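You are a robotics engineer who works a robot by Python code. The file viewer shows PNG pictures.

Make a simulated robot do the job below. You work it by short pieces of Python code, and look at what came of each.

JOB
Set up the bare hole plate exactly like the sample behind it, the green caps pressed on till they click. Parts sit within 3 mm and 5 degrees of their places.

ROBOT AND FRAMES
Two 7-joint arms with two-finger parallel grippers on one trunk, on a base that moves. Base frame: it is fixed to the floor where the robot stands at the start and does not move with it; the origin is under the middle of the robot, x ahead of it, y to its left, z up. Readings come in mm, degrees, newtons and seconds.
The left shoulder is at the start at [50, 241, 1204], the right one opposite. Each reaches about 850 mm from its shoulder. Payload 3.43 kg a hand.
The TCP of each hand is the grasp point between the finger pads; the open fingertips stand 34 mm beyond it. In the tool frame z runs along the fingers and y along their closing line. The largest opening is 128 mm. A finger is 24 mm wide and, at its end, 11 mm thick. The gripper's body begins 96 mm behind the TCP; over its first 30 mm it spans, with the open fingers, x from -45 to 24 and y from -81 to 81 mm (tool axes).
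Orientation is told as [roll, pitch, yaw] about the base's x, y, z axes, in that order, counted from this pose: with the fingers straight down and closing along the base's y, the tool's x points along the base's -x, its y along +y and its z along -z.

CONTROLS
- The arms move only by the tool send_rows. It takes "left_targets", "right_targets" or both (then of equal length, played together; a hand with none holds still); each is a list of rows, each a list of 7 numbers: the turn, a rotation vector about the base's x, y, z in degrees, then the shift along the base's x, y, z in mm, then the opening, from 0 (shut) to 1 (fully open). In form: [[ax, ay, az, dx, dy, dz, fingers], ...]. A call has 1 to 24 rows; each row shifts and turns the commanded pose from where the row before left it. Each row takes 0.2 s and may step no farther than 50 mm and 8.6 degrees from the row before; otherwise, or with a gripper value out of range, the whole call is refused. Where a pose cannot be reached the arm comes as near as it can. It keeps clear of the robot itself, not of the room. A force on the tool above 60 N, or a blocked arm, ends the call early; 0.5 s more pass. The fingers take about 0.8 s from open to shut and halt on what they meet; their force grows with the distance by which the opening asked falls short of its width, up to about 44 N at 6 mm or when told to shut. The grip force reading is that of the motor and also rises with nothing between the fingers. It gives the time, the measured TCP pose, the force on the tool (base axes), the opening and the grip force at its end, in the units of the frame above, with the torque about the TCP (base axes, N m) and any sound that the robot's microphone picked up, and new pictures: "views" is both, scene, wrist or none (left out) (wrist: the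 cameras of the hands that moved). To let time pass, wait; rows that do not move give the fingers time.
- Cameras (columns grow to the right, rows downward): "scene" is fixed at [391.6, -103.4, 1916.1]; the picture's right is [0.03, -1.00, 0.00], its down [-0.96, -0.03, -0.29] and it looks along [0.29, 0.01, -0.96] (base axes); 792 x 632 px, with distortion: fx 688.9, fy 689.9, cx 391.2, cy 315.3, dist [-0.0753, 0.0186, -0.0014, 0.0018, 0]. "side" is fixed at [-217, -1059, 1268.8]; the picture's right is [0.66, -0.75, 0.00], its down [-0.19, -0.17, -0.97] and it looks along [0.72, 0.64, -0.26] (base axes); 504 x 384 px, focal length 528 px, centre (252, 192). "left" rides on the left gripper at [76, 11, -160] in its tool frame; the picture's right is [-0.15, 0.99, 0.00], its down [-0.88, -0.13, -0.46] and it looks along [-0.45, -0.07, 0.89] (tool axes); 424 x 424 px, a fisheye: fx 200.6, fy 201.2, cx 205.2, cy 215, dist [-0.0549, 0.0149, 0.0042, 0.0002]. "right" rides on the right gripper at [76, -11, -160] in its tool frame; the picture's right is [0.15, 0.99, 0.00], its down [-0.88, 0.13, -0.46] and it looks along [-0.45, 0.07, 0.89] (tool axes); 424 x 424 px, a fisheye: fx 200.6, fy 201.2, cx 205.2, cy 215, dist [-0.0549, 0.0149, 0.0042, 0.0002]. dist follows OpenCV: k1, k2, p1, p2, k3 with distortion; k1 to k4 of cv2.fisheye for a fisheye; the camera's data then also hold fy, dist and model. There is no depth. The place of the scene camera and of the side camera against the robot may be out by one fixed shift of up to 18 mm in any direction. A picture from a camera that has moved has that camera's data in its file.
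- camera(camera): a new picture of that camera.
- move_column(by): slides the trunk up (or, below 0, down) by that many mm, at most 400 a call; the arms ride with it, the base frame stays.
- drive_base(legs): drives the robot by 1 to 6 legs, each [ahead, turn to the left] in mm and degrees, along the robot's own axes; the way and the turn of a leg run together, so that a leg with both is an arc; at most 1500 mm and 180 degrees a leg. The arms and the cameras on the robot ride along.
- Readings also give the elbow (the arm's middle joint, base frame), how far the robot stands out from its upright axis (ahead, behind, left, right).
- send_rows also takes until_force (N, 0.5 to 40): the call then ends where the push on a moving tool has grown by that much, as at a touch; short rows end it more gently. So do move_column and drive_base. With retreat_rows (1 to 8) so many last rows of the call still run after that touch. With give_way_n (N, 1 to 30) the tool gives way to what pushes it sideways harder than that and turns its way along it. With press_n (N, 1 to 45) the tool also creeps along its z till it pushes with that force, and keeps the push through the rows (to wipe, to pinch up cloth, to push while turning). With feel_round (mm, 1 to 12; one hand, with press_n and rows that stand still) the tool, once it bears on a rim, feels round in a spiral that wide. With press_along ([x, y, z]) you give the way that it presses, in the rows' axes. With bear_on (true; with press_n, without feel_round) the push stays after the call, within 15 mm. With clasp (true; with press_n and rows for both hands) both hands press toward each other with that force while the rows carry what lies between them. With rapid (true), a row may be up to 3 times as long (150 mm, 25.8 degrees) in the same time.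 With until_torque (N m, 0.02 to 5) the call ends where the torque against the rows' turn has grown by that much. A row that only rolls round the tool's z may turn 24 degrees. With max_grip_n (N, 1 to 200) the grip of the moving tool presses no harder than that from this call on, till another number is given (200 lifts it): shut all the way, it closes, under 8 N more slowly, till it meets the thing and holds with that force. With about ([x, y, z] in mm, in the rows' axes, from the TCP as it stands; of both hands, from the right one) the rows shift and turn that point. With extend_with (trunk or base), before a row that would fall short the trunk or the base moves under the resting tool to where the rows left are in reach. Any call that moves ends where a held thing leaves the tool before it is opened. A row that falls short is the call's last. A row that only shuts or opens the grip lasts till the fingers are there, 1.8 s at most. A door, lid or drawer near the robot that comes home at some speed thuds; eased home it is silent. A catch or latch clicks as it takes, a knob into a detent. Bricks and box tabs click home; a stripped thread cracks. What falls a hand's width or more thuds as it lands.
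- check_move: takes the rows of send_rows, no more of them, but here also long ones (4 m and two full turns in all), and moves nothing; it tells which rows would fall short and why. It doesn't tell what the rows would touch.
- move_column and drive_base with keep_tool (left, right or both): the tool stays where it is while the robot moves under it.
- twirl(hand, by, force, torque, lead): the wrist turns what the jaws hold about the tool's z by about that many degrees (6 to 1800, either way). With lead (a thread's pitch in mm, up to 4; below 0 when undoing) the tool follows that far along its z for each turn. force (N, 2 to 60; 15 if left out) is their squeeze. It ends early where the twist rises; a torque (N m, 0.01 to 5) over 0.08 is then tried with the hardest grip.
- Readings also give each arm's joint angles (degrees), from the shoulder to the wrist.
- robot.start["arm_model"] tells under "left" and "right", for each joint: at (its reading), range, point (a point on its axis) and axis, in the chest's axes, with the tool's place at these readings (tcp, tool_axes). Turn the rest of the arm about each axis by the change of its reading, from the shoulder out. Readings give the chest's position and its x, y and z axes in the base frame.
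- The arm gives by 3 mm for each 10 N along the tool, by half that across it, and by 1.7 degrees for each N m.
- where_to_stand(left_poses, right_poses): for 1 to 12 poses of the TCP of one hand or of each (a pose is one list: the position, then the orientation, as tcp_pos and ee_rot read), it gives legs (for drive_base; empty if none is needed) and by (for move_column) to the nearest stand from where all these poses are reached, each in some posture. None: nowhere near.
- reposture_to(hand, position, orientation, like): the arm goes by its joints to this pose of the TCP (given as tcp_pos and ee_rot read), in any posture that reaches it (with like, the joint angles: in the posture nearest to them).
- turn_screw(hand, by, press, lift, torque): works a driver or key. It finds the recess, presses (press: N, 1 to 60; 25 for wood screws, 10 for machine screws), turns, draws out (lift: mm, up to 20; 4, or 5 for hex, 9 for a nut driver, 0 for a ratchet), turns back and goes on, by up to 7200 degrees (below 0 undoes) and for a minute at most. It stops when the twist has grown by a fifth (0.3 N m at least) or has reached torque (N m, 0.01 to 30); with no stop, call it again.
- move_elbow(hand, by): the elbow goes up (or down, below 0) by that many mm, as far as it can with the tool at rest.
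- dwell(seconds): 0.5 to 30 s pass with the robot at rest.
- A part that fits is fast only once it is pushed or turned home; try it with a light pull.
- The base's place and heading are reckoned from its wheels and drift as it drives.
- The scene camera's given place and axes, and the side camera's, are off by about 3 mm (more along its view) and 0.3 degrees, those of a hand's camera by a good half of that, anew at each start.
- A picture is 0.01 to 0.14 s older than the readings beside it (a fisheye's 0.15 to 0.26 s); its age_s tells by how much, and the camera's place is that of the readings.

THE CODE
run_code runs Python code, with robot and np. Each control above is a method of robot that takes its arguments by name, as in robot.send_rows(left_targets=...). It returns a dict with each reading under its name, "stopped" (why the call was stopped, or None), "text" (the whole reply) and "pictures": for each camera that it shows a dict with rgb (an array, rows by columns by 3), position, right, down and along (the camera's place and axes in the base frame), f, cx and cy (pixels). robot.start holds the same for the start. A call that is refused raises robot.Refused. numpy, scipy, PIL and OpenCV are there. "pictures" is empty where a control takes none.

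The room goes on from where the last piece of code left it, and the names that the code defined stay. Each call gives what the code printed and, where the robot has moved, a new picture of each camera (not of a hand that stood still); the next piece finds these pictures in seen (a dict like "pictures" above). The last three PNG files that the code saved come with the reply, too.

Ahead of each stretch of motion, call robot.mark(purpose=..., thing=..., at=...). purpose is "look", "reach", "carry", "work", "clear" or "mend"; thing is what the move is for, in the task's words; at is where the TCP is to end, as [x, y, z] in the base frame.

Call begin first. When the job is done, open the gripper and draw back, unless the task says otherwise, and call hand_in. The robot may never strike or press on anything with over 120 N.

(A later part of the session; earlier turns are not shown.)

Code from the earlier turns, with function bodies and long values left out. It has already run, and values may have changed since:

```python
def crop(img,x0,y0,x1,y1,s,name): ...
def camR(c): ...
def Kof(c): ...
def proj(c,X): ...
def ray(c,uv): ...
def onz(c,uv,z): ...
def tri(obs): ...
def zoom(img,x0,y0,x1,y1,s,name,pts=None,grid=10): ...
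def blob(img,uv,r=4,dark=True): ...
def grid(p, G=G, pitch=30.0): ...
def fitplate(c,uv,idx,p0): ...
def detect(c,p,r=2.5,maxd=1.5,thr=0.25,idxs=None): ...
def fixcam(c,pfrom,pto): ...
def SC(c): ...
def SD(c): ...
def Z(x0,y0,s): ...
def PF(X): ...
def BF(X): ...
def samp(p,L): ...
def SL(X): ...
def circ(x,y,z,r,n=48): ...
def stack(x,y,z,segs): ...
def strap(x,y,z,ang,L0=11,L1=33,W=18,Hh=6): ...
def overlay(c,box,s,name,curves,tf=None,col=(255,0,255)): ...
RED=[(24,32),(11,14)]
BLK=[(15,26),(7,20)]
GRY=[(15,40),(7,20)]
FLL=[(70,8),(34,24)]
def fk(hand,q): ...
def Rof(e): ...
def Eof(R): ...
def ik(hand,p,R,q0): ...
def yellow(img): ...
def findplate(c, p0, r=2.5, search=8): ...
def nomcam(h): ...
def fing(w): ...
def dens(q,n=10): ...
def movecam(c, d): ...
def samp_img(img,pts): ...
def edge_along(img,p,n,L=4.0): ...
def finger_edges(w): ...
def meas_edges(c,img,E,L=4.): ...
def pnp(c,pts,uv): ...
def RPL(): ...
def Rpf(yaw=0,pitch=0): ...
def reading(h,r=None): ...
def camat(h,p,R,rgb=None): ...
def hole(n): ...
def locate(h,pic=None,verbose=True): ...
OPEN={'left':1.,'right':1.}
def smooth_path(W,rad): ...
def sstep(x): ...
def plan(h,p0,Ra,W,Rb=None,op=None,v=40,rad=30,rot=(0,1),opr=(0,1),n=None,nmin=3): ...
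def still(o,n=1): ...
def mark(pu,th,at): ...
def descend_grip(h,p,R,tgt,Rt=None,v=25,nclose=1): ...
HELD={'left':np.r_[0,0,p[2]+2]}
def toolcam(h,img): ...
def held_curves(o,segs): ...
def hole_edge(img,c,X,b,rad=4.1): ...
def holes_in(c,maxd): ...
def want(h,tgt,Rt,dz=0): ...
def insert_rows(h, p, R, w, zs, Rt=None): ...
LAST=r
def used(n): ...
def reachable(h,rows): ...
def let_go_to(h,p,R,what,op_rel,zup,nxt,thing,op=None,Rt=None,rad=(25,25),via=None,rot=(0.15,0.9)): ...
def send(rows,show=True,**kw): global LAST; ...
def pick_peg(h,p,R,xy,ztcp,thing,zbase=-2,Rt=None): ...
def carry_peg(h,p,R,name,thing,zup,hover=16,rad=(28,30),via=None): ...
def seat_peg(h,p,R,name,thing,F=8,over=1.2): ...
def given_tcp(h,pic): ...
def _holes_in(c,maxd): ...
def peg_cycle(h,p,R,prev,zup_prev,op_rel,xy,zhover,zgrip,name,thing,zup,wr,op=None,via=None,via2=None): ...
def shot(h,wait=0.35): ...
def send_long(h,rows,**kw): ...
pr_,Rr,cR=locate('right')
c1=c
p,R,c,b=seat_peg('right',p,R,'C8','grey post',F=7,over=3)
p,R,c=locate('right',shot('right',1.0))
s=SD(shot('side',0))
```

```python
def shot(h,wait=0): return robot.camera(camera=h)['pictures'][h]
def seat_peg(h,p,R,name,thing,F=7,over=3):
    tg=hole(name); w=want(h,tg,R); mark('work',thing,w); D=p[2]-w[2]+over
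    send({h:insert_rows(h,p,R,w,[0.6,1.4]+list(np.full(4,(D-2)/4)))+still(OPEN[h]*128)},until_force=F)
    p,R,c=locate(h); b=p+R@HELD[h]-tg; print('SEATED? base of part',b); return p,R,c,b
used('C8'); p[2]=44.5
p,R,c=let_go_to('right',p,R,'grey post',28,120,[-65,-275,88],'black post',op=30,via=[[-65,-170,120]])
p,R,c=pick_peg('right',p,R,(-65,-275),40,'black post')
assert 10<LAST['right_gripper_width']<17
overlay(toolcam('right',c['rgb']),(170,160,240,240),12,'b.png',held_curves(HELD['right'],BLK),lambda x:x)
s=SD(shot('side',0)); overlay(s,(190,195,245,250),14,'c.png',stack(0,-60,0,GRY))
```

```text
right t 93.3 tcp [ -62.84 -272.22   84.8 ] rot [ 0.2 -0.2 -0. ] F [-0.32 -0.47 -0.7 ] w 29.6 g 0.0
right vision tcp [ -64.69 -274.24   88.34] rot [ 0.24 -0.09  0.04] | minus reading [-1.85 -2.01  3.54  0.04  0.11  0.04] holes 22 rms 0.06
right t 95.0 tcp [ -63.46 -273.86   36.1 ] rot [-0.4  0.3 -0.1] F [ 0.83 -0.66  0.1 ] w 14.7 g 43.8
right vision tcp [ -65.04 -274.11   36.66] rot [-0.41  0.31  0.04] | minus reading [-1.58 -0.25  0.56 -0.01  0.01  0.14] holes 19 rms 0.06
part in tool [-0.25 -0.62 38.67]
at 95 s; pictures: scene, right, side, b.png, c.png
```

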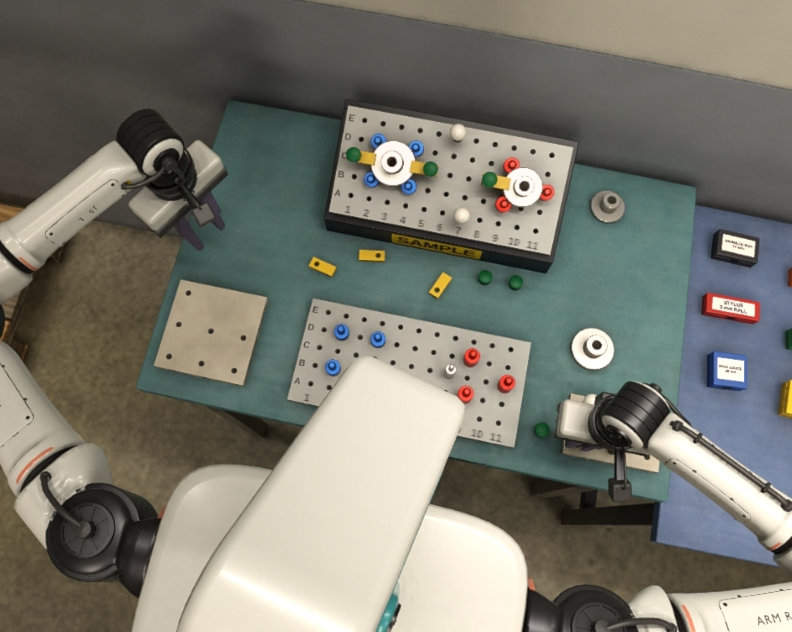

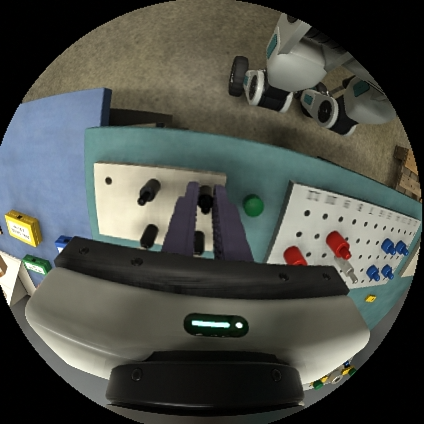

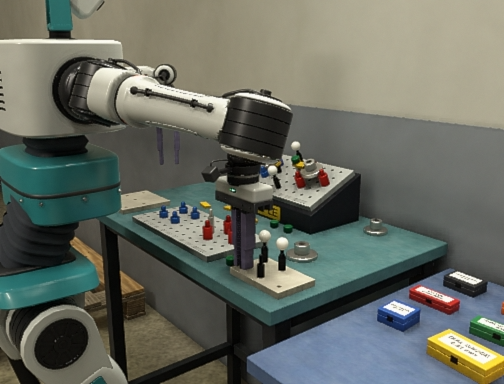

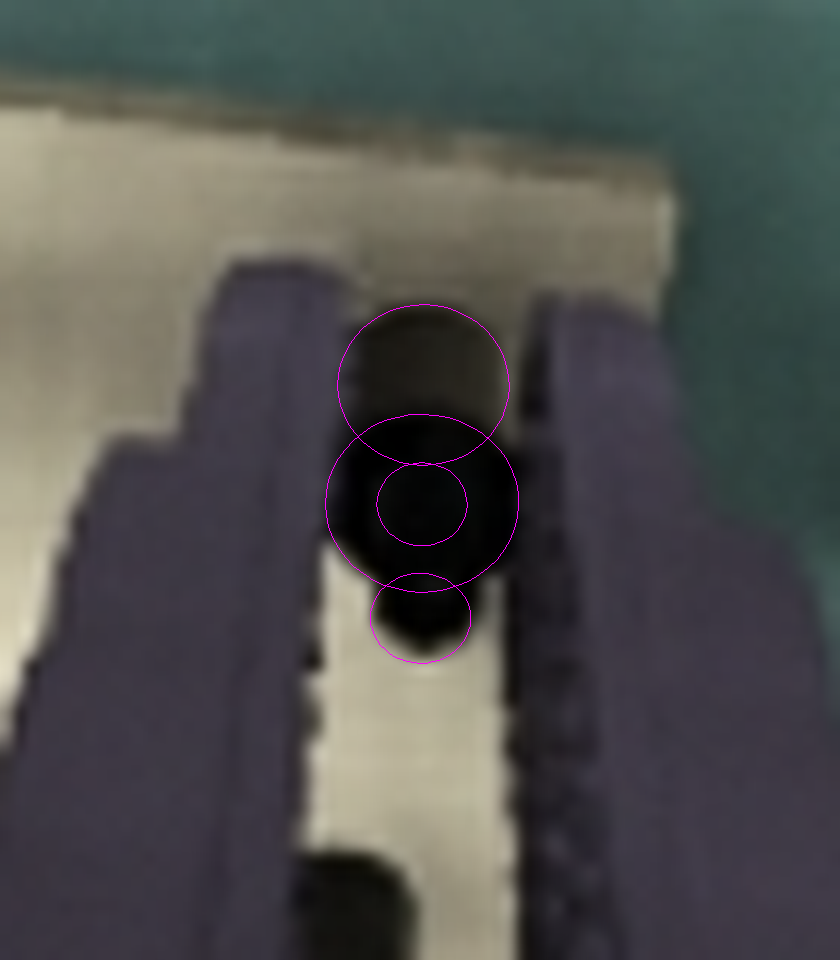

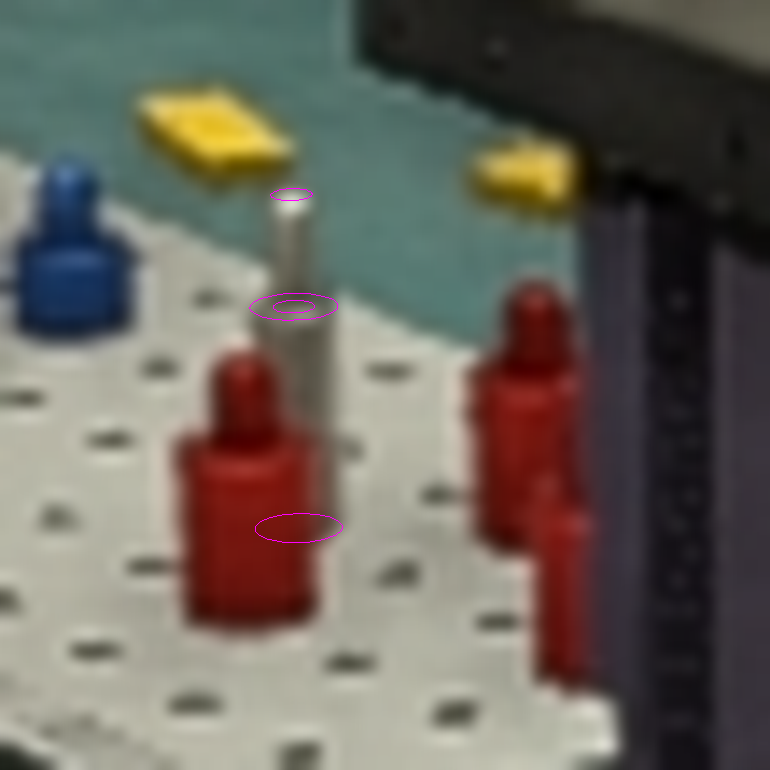

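```python
def send_long(h,rows,**kw):
    rows=rows+still(rows[-1][6]*128,2)
    for k in range(0,len(rows),24): r=send({h:rows[k:k+24]},**kw)
    return r
def seat_peg(h,p,R,name,thing,F=7,over=2.5):
    tg=hole(name); w=want(h,tg,R); mark('work',thing,w); D=p[2]-w[2]+over
    send({h:insert_rows(h,p,R,w,[0.6,1.4]+list(np.full(4,(D-2)/4)))+still(OPEN[h]*128,2)},until_force=F)
    p,R,c=locate(h); b=p+R@HELD[h]-tg; print('SEATED? base of part',b); return p,R,c,b
HELD['right'][1]=0.15
p,R,c=carry_peg('right',p,R,'C1','black post',108,rad=(40,22),via=[[-60,-90,108]])
print(LAST['right_joint angles'])
p,R,c,b=seat_peg('right',p,R,'C1','black post')
```

```text
right t 99.1 tcp [  2.07 149.68  55.4 ] rot [-0.  -0.2  0. ] F [-0.34 -0.37 -1.3 ] w 14.7 g 43.8
right vision tcp [  0.6  149.08  55.82] rot [-0.01  0.12 -0.01] | minus reading [-1.47 -0.6   0.42 -0.01  0.32 -0.01] holes 27 rms 0.08
base of part [ 0.77 -0.77 17.15]
[78.4, -9.6, -90.4, 80.6, 78.3, -89.7, 90.6]
right t 100.9 tcp [  0.78 151.18  38.9 ] rot [-0.  -0.1  0. ] F [ 0.31 -0.04  2.  ] w 14.7 g 43.8
right vision tcp [ -0.8  149.54  38.9 ] rot [ 0.01  0.03 -0.01] | minus reading [-1.58 -1.63 -0.    0.01  0.13 -0.01] holes 27 rms 0.09
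SEATED? base of part [-0.57 -0.3   0.23]
at 101 s; pictures: scene, right, side
```

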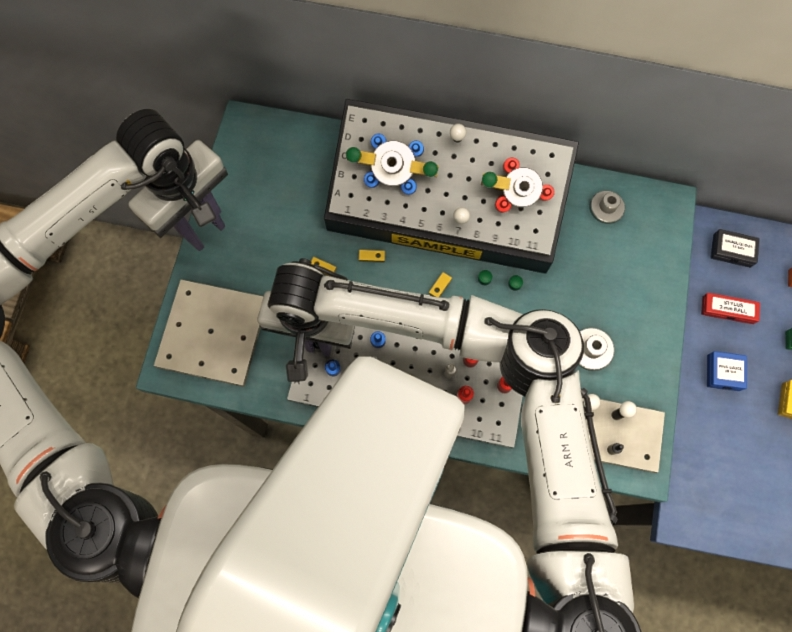

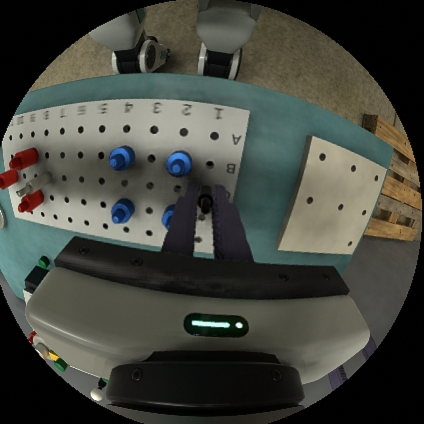

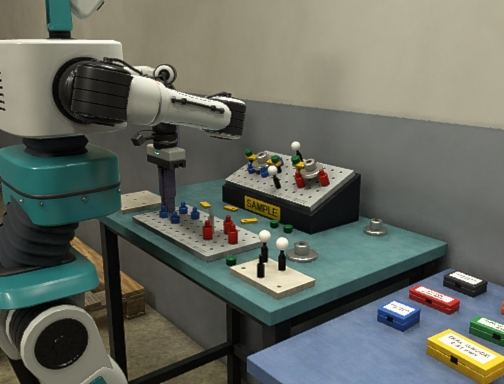

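```python
used('C1')
p,R,c=let_go_to('right',p,R,'black post',28,108,[-65,-330,88],'black post',op=30,via=[[-62,-80,108]])
p,R,c=pick_peg('right',p,R,(-65,-330),40,'black post')
assert 10<LAST['right_gripper_width']<17
HELD['right'][1]=0.15
p,R,c=carry_peg('right',p,R,'C5','black post',108,rad=(40,22),via=[[-62,-60,108]])
p,R,c,b=seat_peg('right',p,R,'C5','black post')
```

```text
right t 106.3 tcp [ -62.27 -329.04   85.1 ] rot [0.  0.1 0.1] F [-0.21  0.06  0.8 ] w 29.4 g 0.2
right vision tcp [ -64.82 -329.65   85.16] rot [0.08 0.03 0.16] | minus reading [-2.54 -0.61  0.06  0.08 -0.07  0.06] holes 21 rms 0.06
right t 108.1 tcp [ -64.62 -327.84   40.9 ] rot [ 0.  -0.3 -0.4] F [-0.47 -0.8  -0.2 ] w 14.6 g 44.5
right vision tcp [ -66.7  -329.48   41.  ] rot [ 0.08 -0.22 -0.36] | minus reading [-2.07 -1.64  0.1   0.08  0.08  0.04] holes 16 rms 0.06
part in tool [-1.54 -0.57 43.01]
right t 111.8 tcp [ 0.5 31.9 59.9] rot [-0.1 -0.1 -0. ] F [ 0.47  0.19 -1.1 ] w 14.6 g 43.7
right vision tcp [-0.96 29.66 60.06] rot [-0.01  0.05  0.12] | minus reading [-1.46 -2.24  0.16  0.09  0.15  0.12] holes 25 rms 0.10
base of part [ 0.54 -0.19 17.05]
right t 113.8 tcp [ 0.47 29.86 42.7 ] rot [-0.1 -0.1 -0. ] F [ 0.14 -0.79  0.8 ] w 14.6 g 43.8
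    {'stopped': "stopped in row 7 (right hand): the force on the tool changed by as much as was asked; the commanded pose now lies on the row's line, as far along as the tool got", 'stopped in row 7 (right hand)': "the force on the tool changed by as much as was asked; the commanded pose now lies on the row's line, as far along as the tool got"}
right vision tcp [-1.56 29.69 43.14] rot [ 0.01 -0.03  0.13] | minus reading [-2.03 -0.18  0.44  0.11  0.07  0.13] holes 23 rms 0.08
SEATED? base of part [ 0.   -0.16  0.13]
at 114 s; pictures: scene, right, side
```

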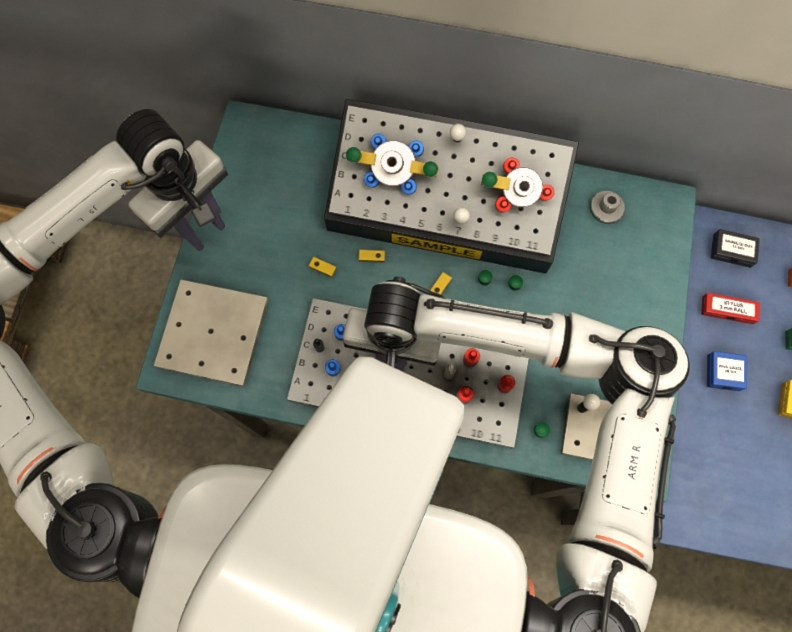

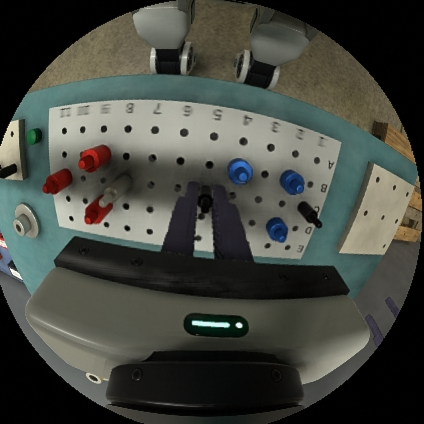

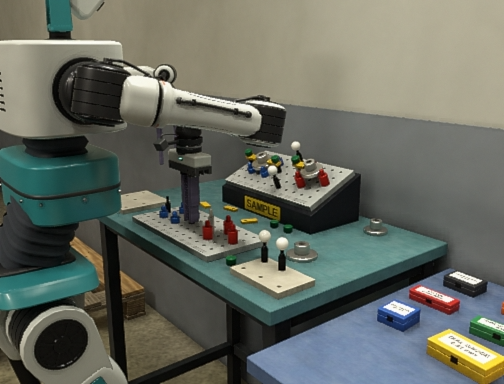

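```python
used('C5')
p,R,c=let_go_to('right',p,R,'black post',28,108,[91.2,-281.2,64],'large flange',op=50,via=[[62,-70,108]],rad=(25,40))
overlay(c,(160,140,260,240),10,'a.png',stack(91.2,-281.2,-14,FLL)+[circ(91.2,-281.2,18,7.5)],lambda x:x)
```

```text
right t 117.8 tcp [  92.55 -281.08   62.4 ] rot [ 0.   0.2 -0.3] F [ 0.66 -0.29  0.  ] w 49.4 g 0.0
right vision tcp [  90.95 -281.96   64.41] rot [-0.12  0.21 -0.26] | minus reading [-1.6  -0.88  2.01 -0.12  0.01  0.04] holes 25 rms 0.07
at 118 s; pictures: scene, right, side, a.png
```

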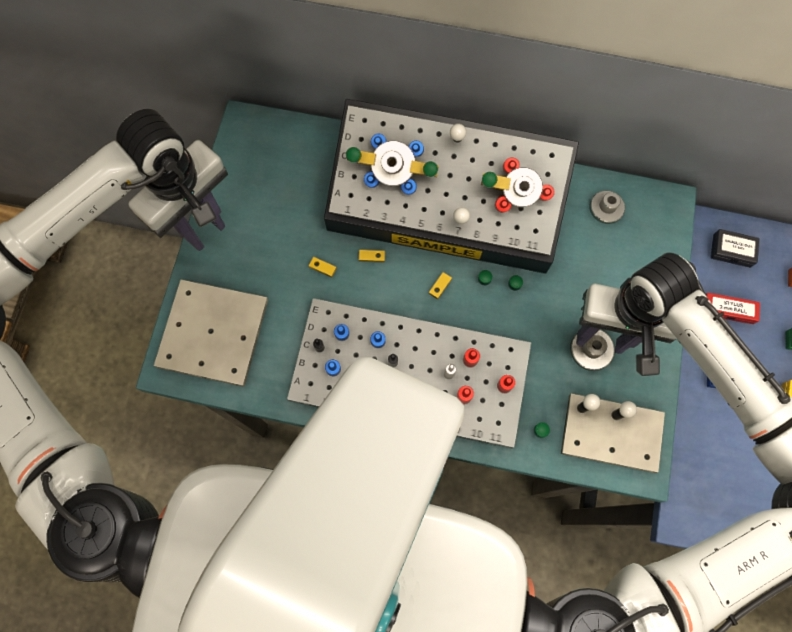

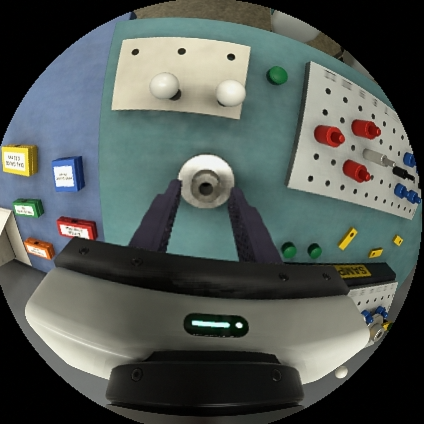

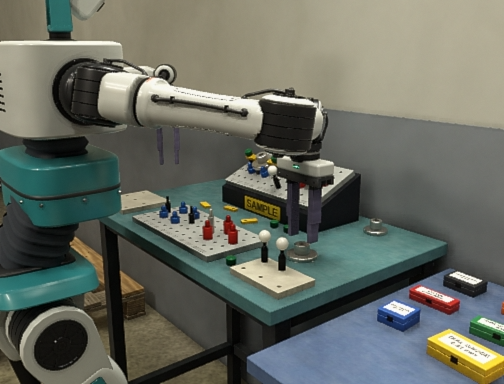

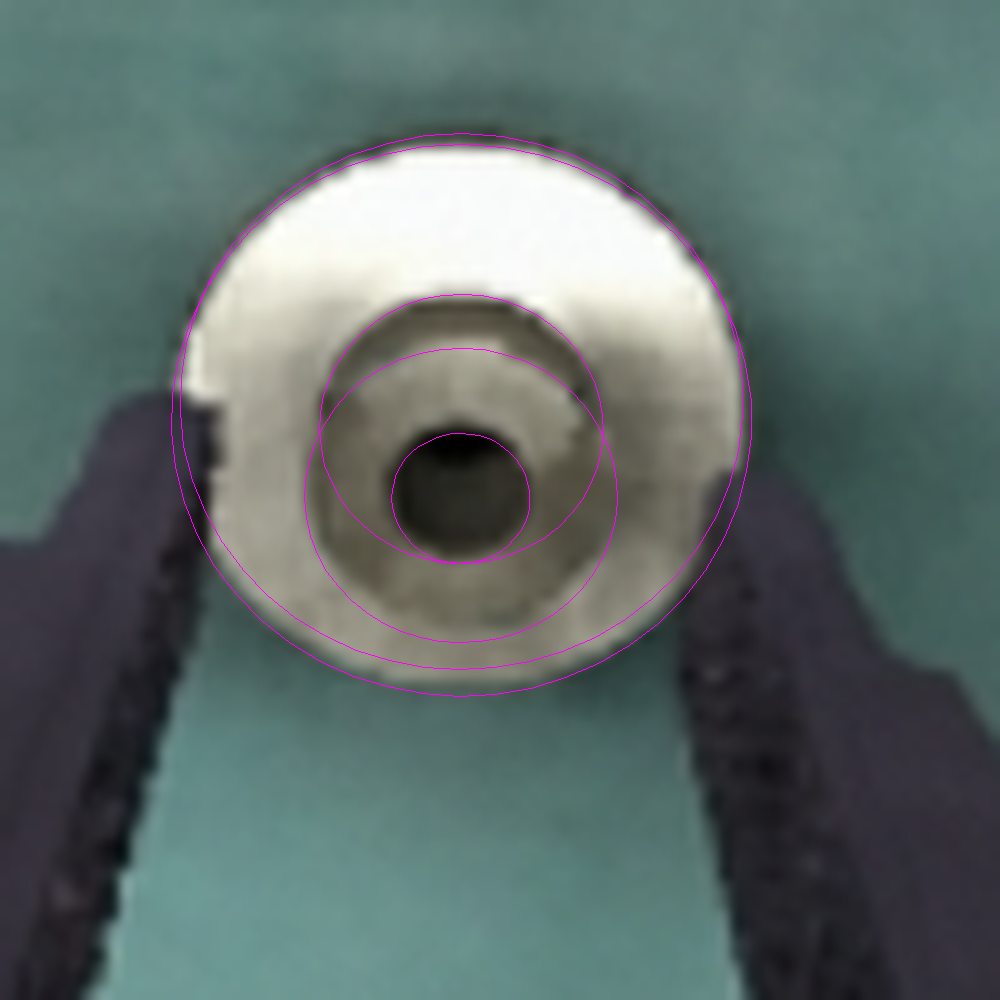

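```python
p,R,c=pick_peg('right',p,R,(90.8,-281.4),32.5,'large flange',zbase=-14)
assert 27<LAST['right_gripper_width']<36
def carry_to(h,p,R,tg,thing,zup,hover,rad=(28,25),via=None,Rt=None,rot=(0.1,0.85),v=44):
    Rt=Rpf() if Rt is None else Rt
    w=want(h,tg,Rt,hover); mark('carry',thing,want(h,tg,Rt))
    rows=plan(h,p,R,[[p[0],p[1],zup]]+(via or [])+[[w[0],w[1],zup],w],Rt,rad=[rad[0]]+[60]*len(via or [])+[rad[1]],v=v,rot=rot)
    if not reachable(h,rows): raise RuntimeError('reach')
    send_long(h,rows); p,R,c=locate(h); print('base of part',p+R@HELD[h]-tg); return p,R,c
tg=np.array([0,90,18.])
p,R,c=carry_to('right',p,R,tg,'large flange',108,20,rad=(45,20),via=[[72,-70,108]])
FLL=[(68,8),(33,22)]
overlay(toolcam('right',c['rgb']),(150,135,260,245),10,'a.png',held_curves(HELD['right'],FLL)+held_curves(HELD['right']-[0,0,30],[(15,0)]),lambda x:x)
```

```text
right t 119.8 tcp [  93.64 -280.38   32.4 ] rot [-0.  -0.4  0.3] F [-0.06  0.9   0.4 ] w 33.1 g 43.8
right vision tcp [  91.38 -281.53   33.32] rot [ 0.01 -0.32  0.25] | minus reading [-2.26 -1.16  0.92  0.01  0.08 -0.05] holes 19 rms 0.06
part in tool [ 0.84  0.13 47.32]
right t 123.6 tcp [ 1.3  90.69 83.4 ] rot [ 0.3 -0.2  0.1] F [ 0.62  0.52 -4.3 ] w 33.1 g 44.0
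right vision tcp [-0.02 90.73 84.23] rot [0.13 0.05 0.25] | minus reading [-1.33  0.04  0.83 -0.17  0.25  0.15] holes 19 rms 0.08
base of part [-0.9   0.84 18.91]
at 124 s; pictures: scene, right, side, a.png
```

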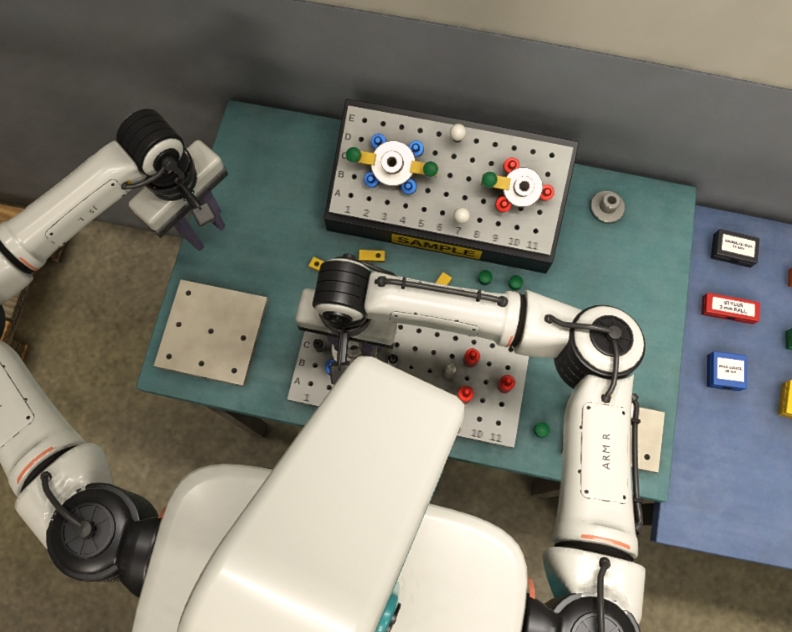

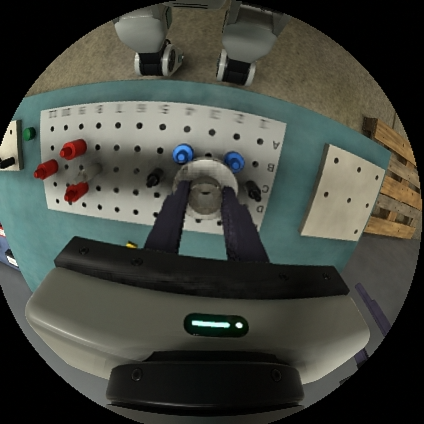

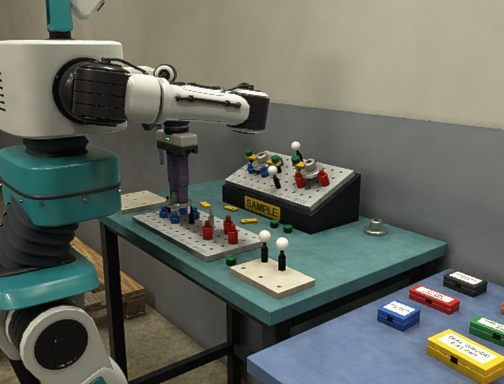

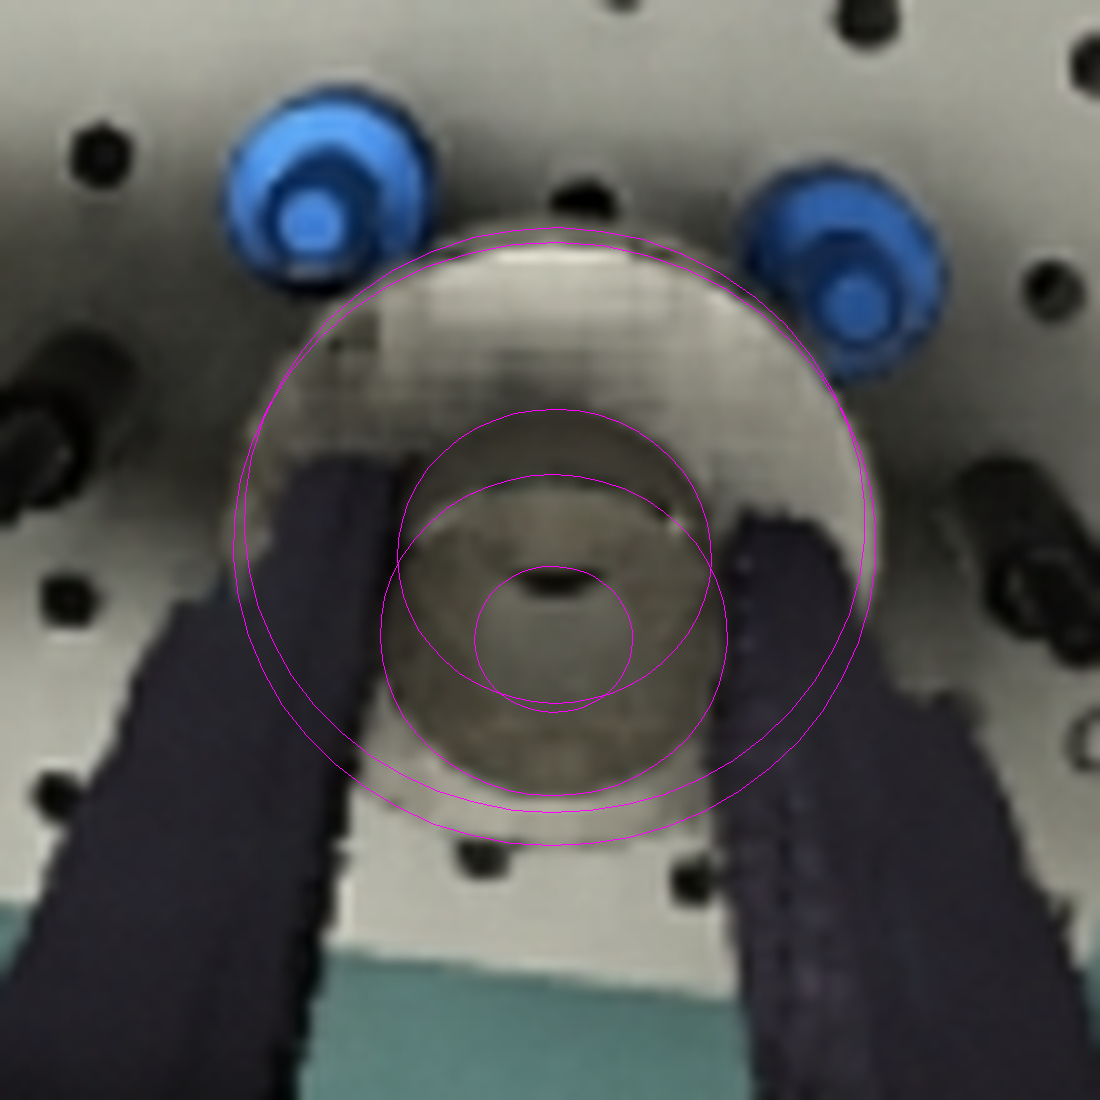

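```python
def seat_at(h,p,R,tg,thing,F=7,over=2.5,Rt=None,step=4.2,first=(0.6,1.4)):
    w=want(h,tg,R if Rt is None else Rt); mark('work',thing,w); D=p[2]-w[2]+over-sum(first); n=int(np.ceil(D/step))
    send({h:insert_rows(h,p,R,w,list(first)+list(np.full(n,D/n)),Rt)+still(OPEN[h]*128,2)},until_force=F)
    p,R,c=locate(h); b=p+R@HELD[h]; print('SEATED? base of part',b); return p,R,c,b
HELD['right'][0]+=0.2
p,R,c,b=seat_at('right',p,R,[0,90,17],'large flange',F=8,over=4)
overlay(c,(150,135,260,245),8,'a.png',stack(0,90,17,[(70,8),(33,22)]),lambda x:x)
```

```text
right t 126.0 tcp [ 3.56 89.48 65.  ] rot [ 0.1 -0.4  0.1] F [ 0.43 -0.13 -1.9 ] w 33.1 g 44.1
    {'stopped': "stopped in row 9 (right hand): the force on the tool changed by as much as was asked; the commanded pose now lies on the row's line, as far along as the tool got", 'stopped in row 9 (right hand)': "the force on the tool changed by as much as was asked; the commanded pose now lies on the row's line, as far along as the tool got"}
right vision tcp [ 2.44 90.64 64.79] rot [ 0.06 -0.21  0.2 ] | minus reading [-1.12  1.16 -0.21 -0.04  0.19  0.1 ] holes 17 rms 0.09
SEATED? base of part [ 1.58 90.69 17.47]
at 126 s; pictures: scene, right, side, a.png
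```

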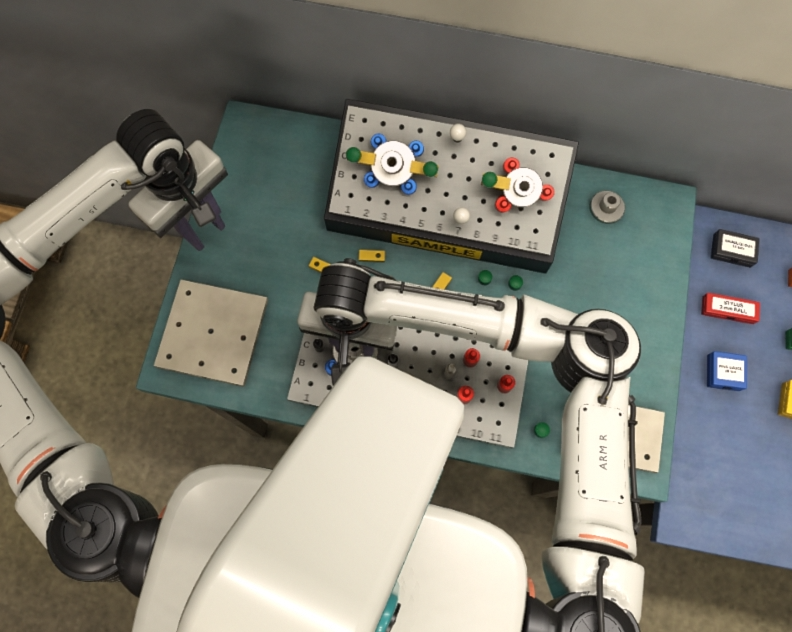

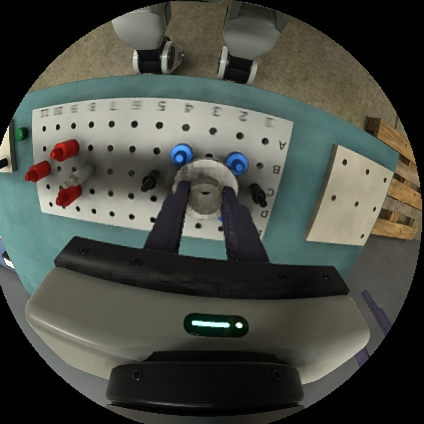

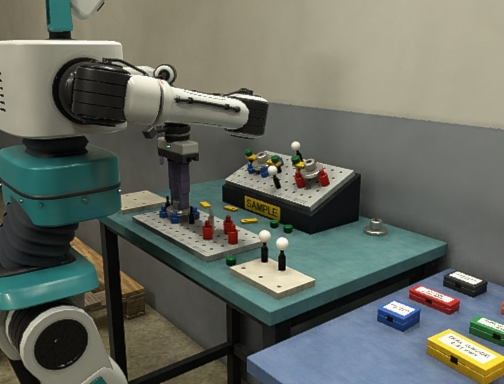

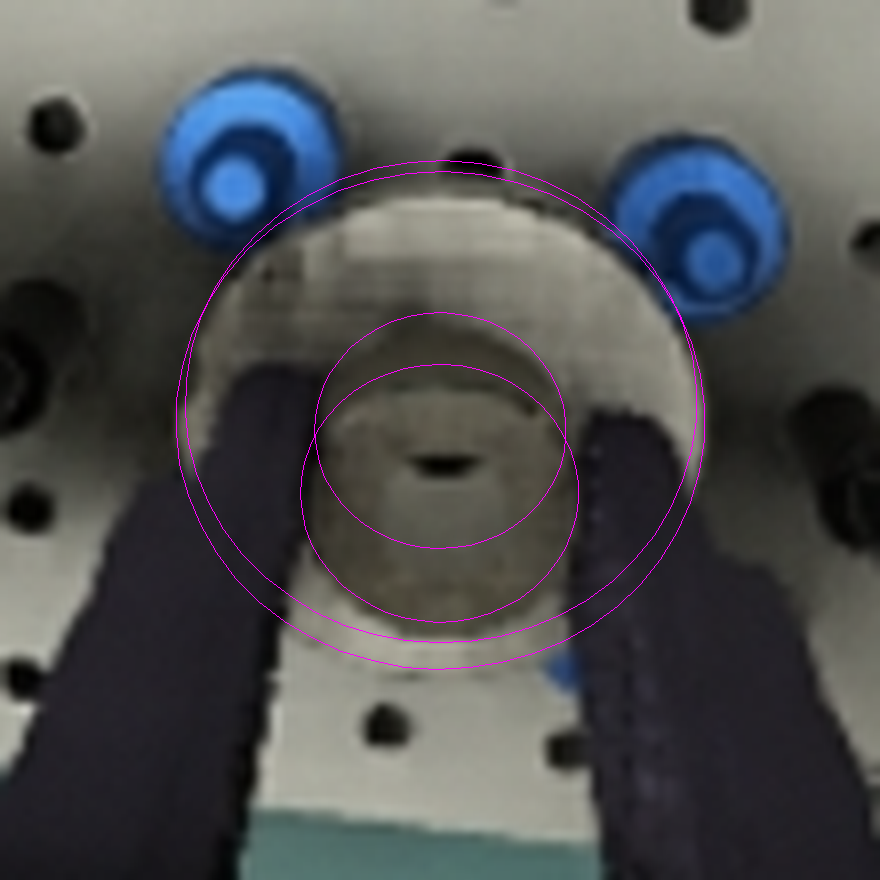

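```python
mark('work','large flange',p-[1.6,0.7,0])
send({'right':[[0,0,0]+list(RPL()@np.array([-1.7,-0.7,-0.3]))+[0]]+still(0,1)})
p=p-[1.7,0.7,0.3]
Rs=Rpf(0,24); tip=np.array([350,-275.7,1.5]); tS=tip-Rs@[0,0,34]; hv=tS+[0,0,28]
OPEN['right']=44/128
rows=plan('right',p,R,[[p[0],p[1],110],[75,-110,110],[150,-276,100],[hv[0]-15,hv[1],85],hv],Rs,46,rad=[22,60,60,30],v=46,rot=(0.3,0.9))
OPEN['right']=0
print(len(rows),reachable('right',rows+[[0,0,0,0,0,-30,rows[-1][6]]]))
```

```text
right t 126.4 tcp [ 3.16 90.52 63.  ] rot [ 0.1 -0.4  0.1] F [-0.28  0.97 -3.7 ] w 33.1 g 43.4
21 True
at 126 s; pictures: scene, side
```

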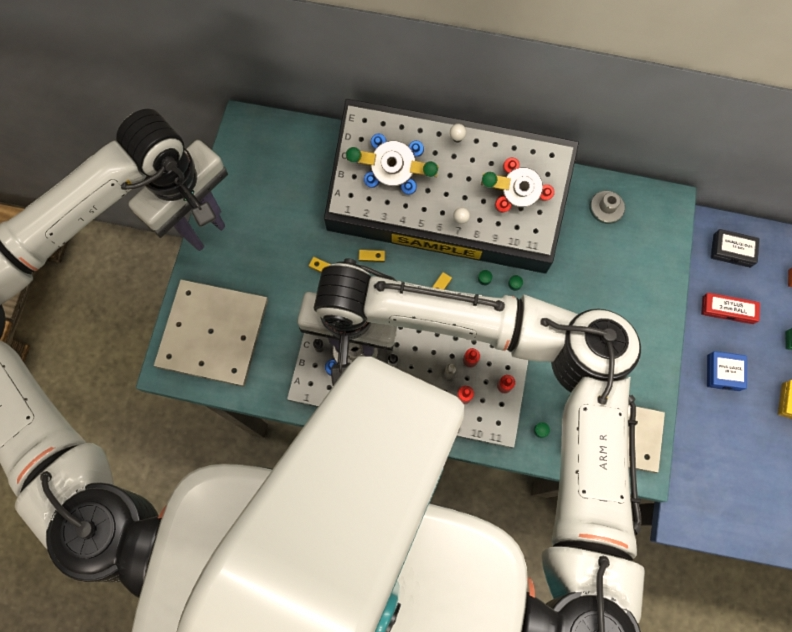

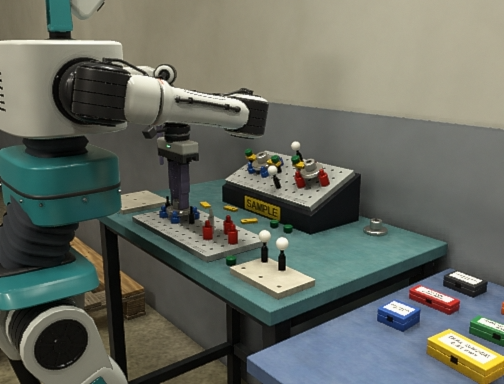

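```python
mark('clear','large flange',[p[0],p[1],110])
send({'right':still(44,2)})
p_,R_,c=locate('right')
mark('reach','small flange',hv)
send_long('right',rows)
OFF={'right':np.array([-1.8,-0.5,0.4]),'left':np.array([-1.1,0,0])}
p,R=reading('right'); p=p+OFF['right']; c=camat('right',p,R,shot('right')['rgb']); print(p,hv,LAST['right_joint angles'])
FLS=[(60,8),(29,22)]
overlay(c,(160,140,260,240),10,'a.png',stack(348,-275.7,-14,FLS)+[circ(348,-275.7,16,7.5)],lambda x:x)
s=SC(shot('scene')); overlay(s,(300,310,420,400),9,'b.png',stack(0,90,17,[(70,8),(33,22)])+[circ(0,90,47,7.5)])
```

```text
right t 127.2 tcp [ 3.05 90.61 63.1 ] rot [ 0.1 -0.4  0.1] F [-0.24  0.77 -0.4 ] w 44.0 g 0.1
right vision tcp [ 1.53 90.49 64.89] rot [ 0.09 -0.33  0.22] | minus reading [-1.52 -0.11  1.79 -0.02  0.07  0.12] holes 19 rms 0.07
right t 132.0 tcp [ 337.52 -275.08   60.4 ] rot [  0.3 -24.4   0.1] F [-0.14 -0.33 -0.2 ] w 46.2 g 0.0
[ 335.72 -275.58   60.8 ] [ 336.17 -275.7    60.56] [77.6, 32.0, -81.5, 54.3, 70.6, -62.9, 24.6]
at 132 s; pictures: scene, right, side, a.png, b.png
```

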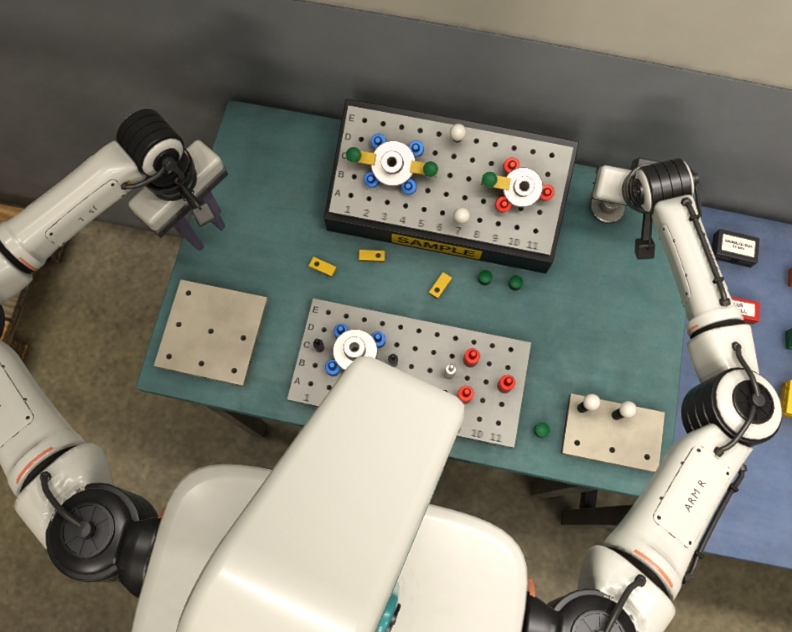

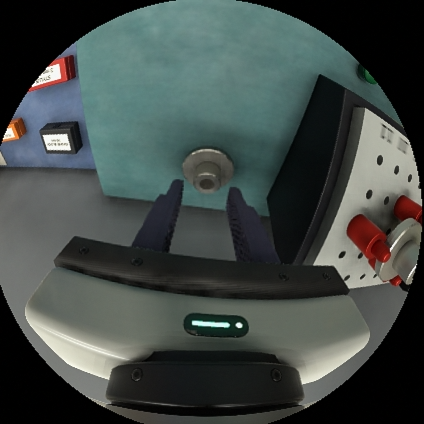

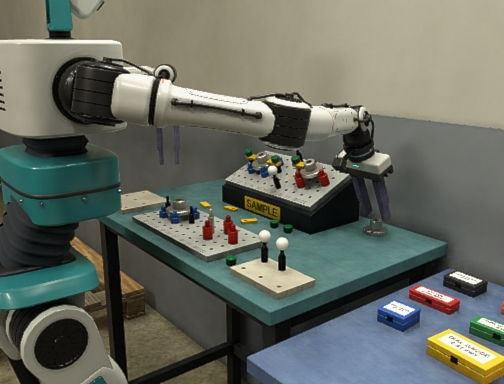

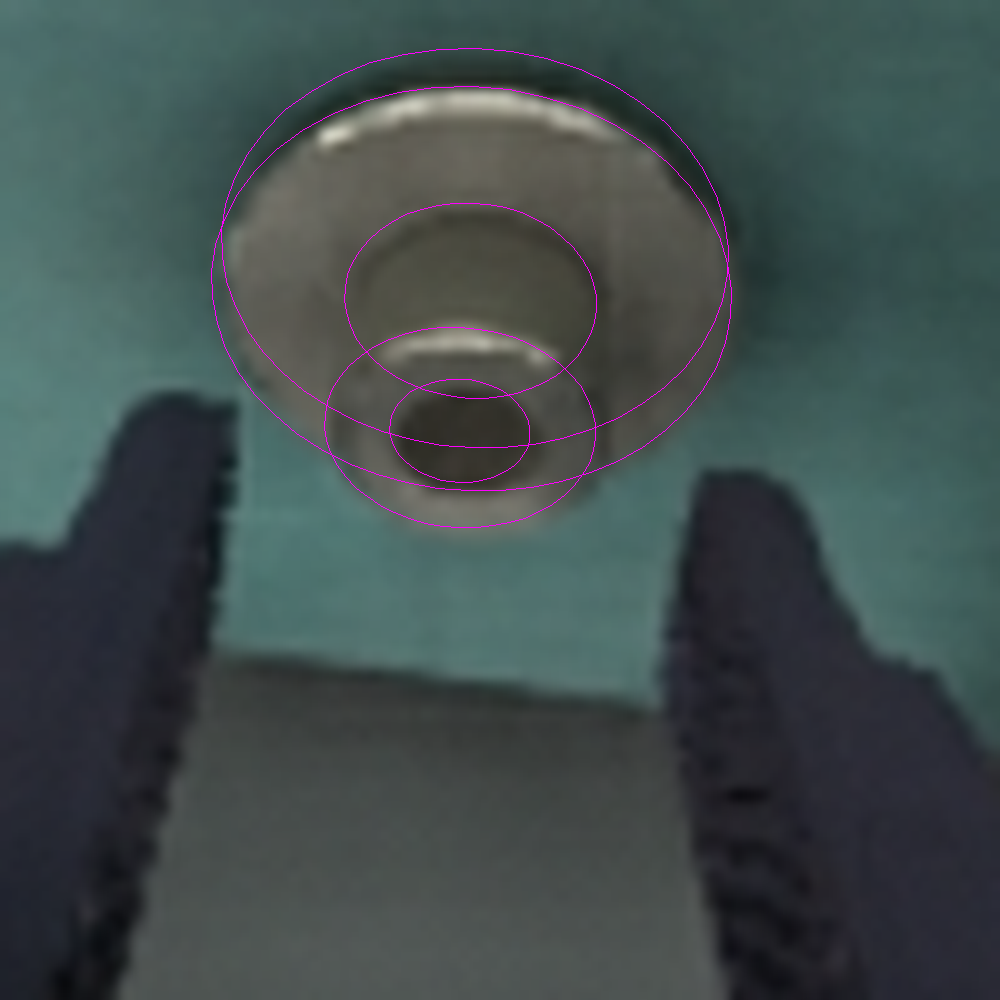

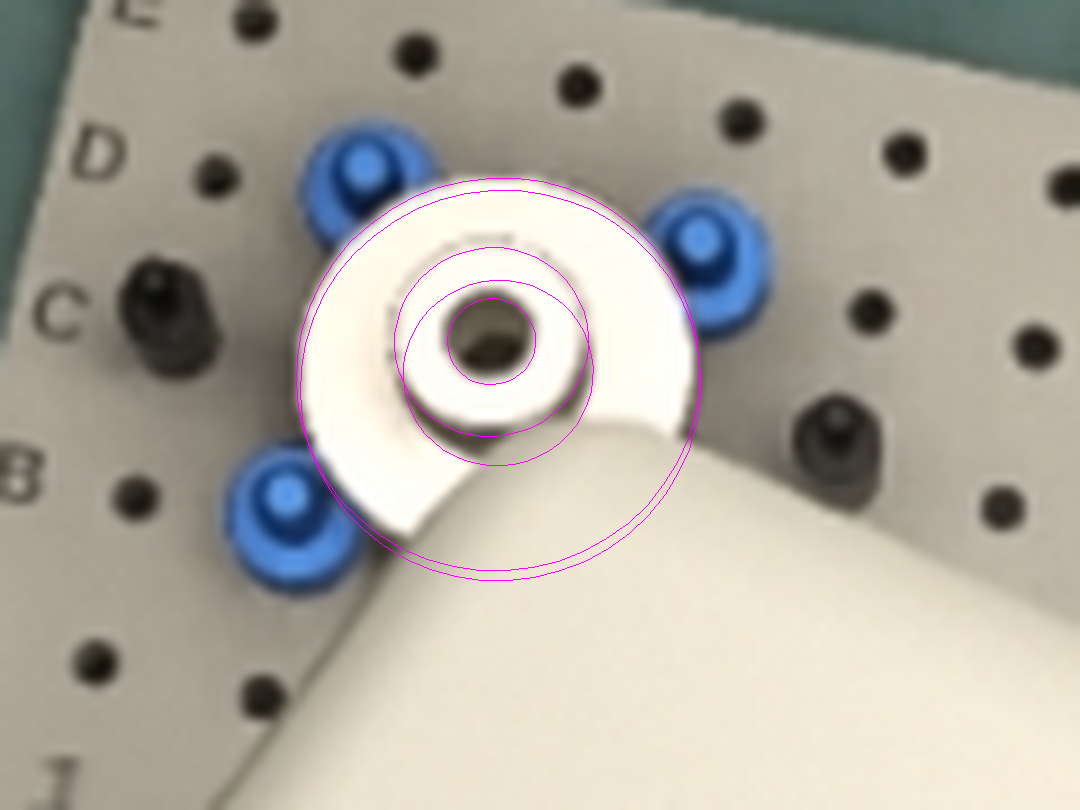

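```python
zz=Z(160,140,10); fl=onz(c,zz(467,440),16)[0]; print(fl)
t=tS+[fl[0]-348-0.5,fl[1]+275.7,0.5]
mark('reach','small flange',t)
rows=descend_grip('right',p,R,t,Rs)
send({'right':rows+still(46)+still(0)})
assert 24<LAST['right_gripper_width']<32
p,R=reading('right'); p=p+OFF['right']; pic=shot('right')
HELD['right']=R.T@(np.array([fl[0],fl[1],-14])-(p+t)/2); HELD['right'][1]=0.15; print(HELD)
RHELD=R.copy()
def heldc(segs,o,Rg): return [q@Rg+o for q in stack(0,0,0,segs)]
overlay(toolcam('right',pic['rgb']),(155,140,255,240),10,'a.png',heldc(FLS,HELD['right'],RHELD)+[circ(0,0,30,7.5)@RHELD+HELD['right']],lambda x:x)
```

```text
[ 349.01 -274.78   16.  ]
right t 134.0 tcp [ 337.51 -274.98   32.8 ] rot [  0.1 -24.   -0.4] F [-0.52 -0.5   0.1 ] w 29.1 g 43.9
{'left': array([-1.06,  0.  , 37.75]), 'right': array([ 7.46,  0.15, 48.27])}
at 134 s; pictures: scene, right, side, a.png
```

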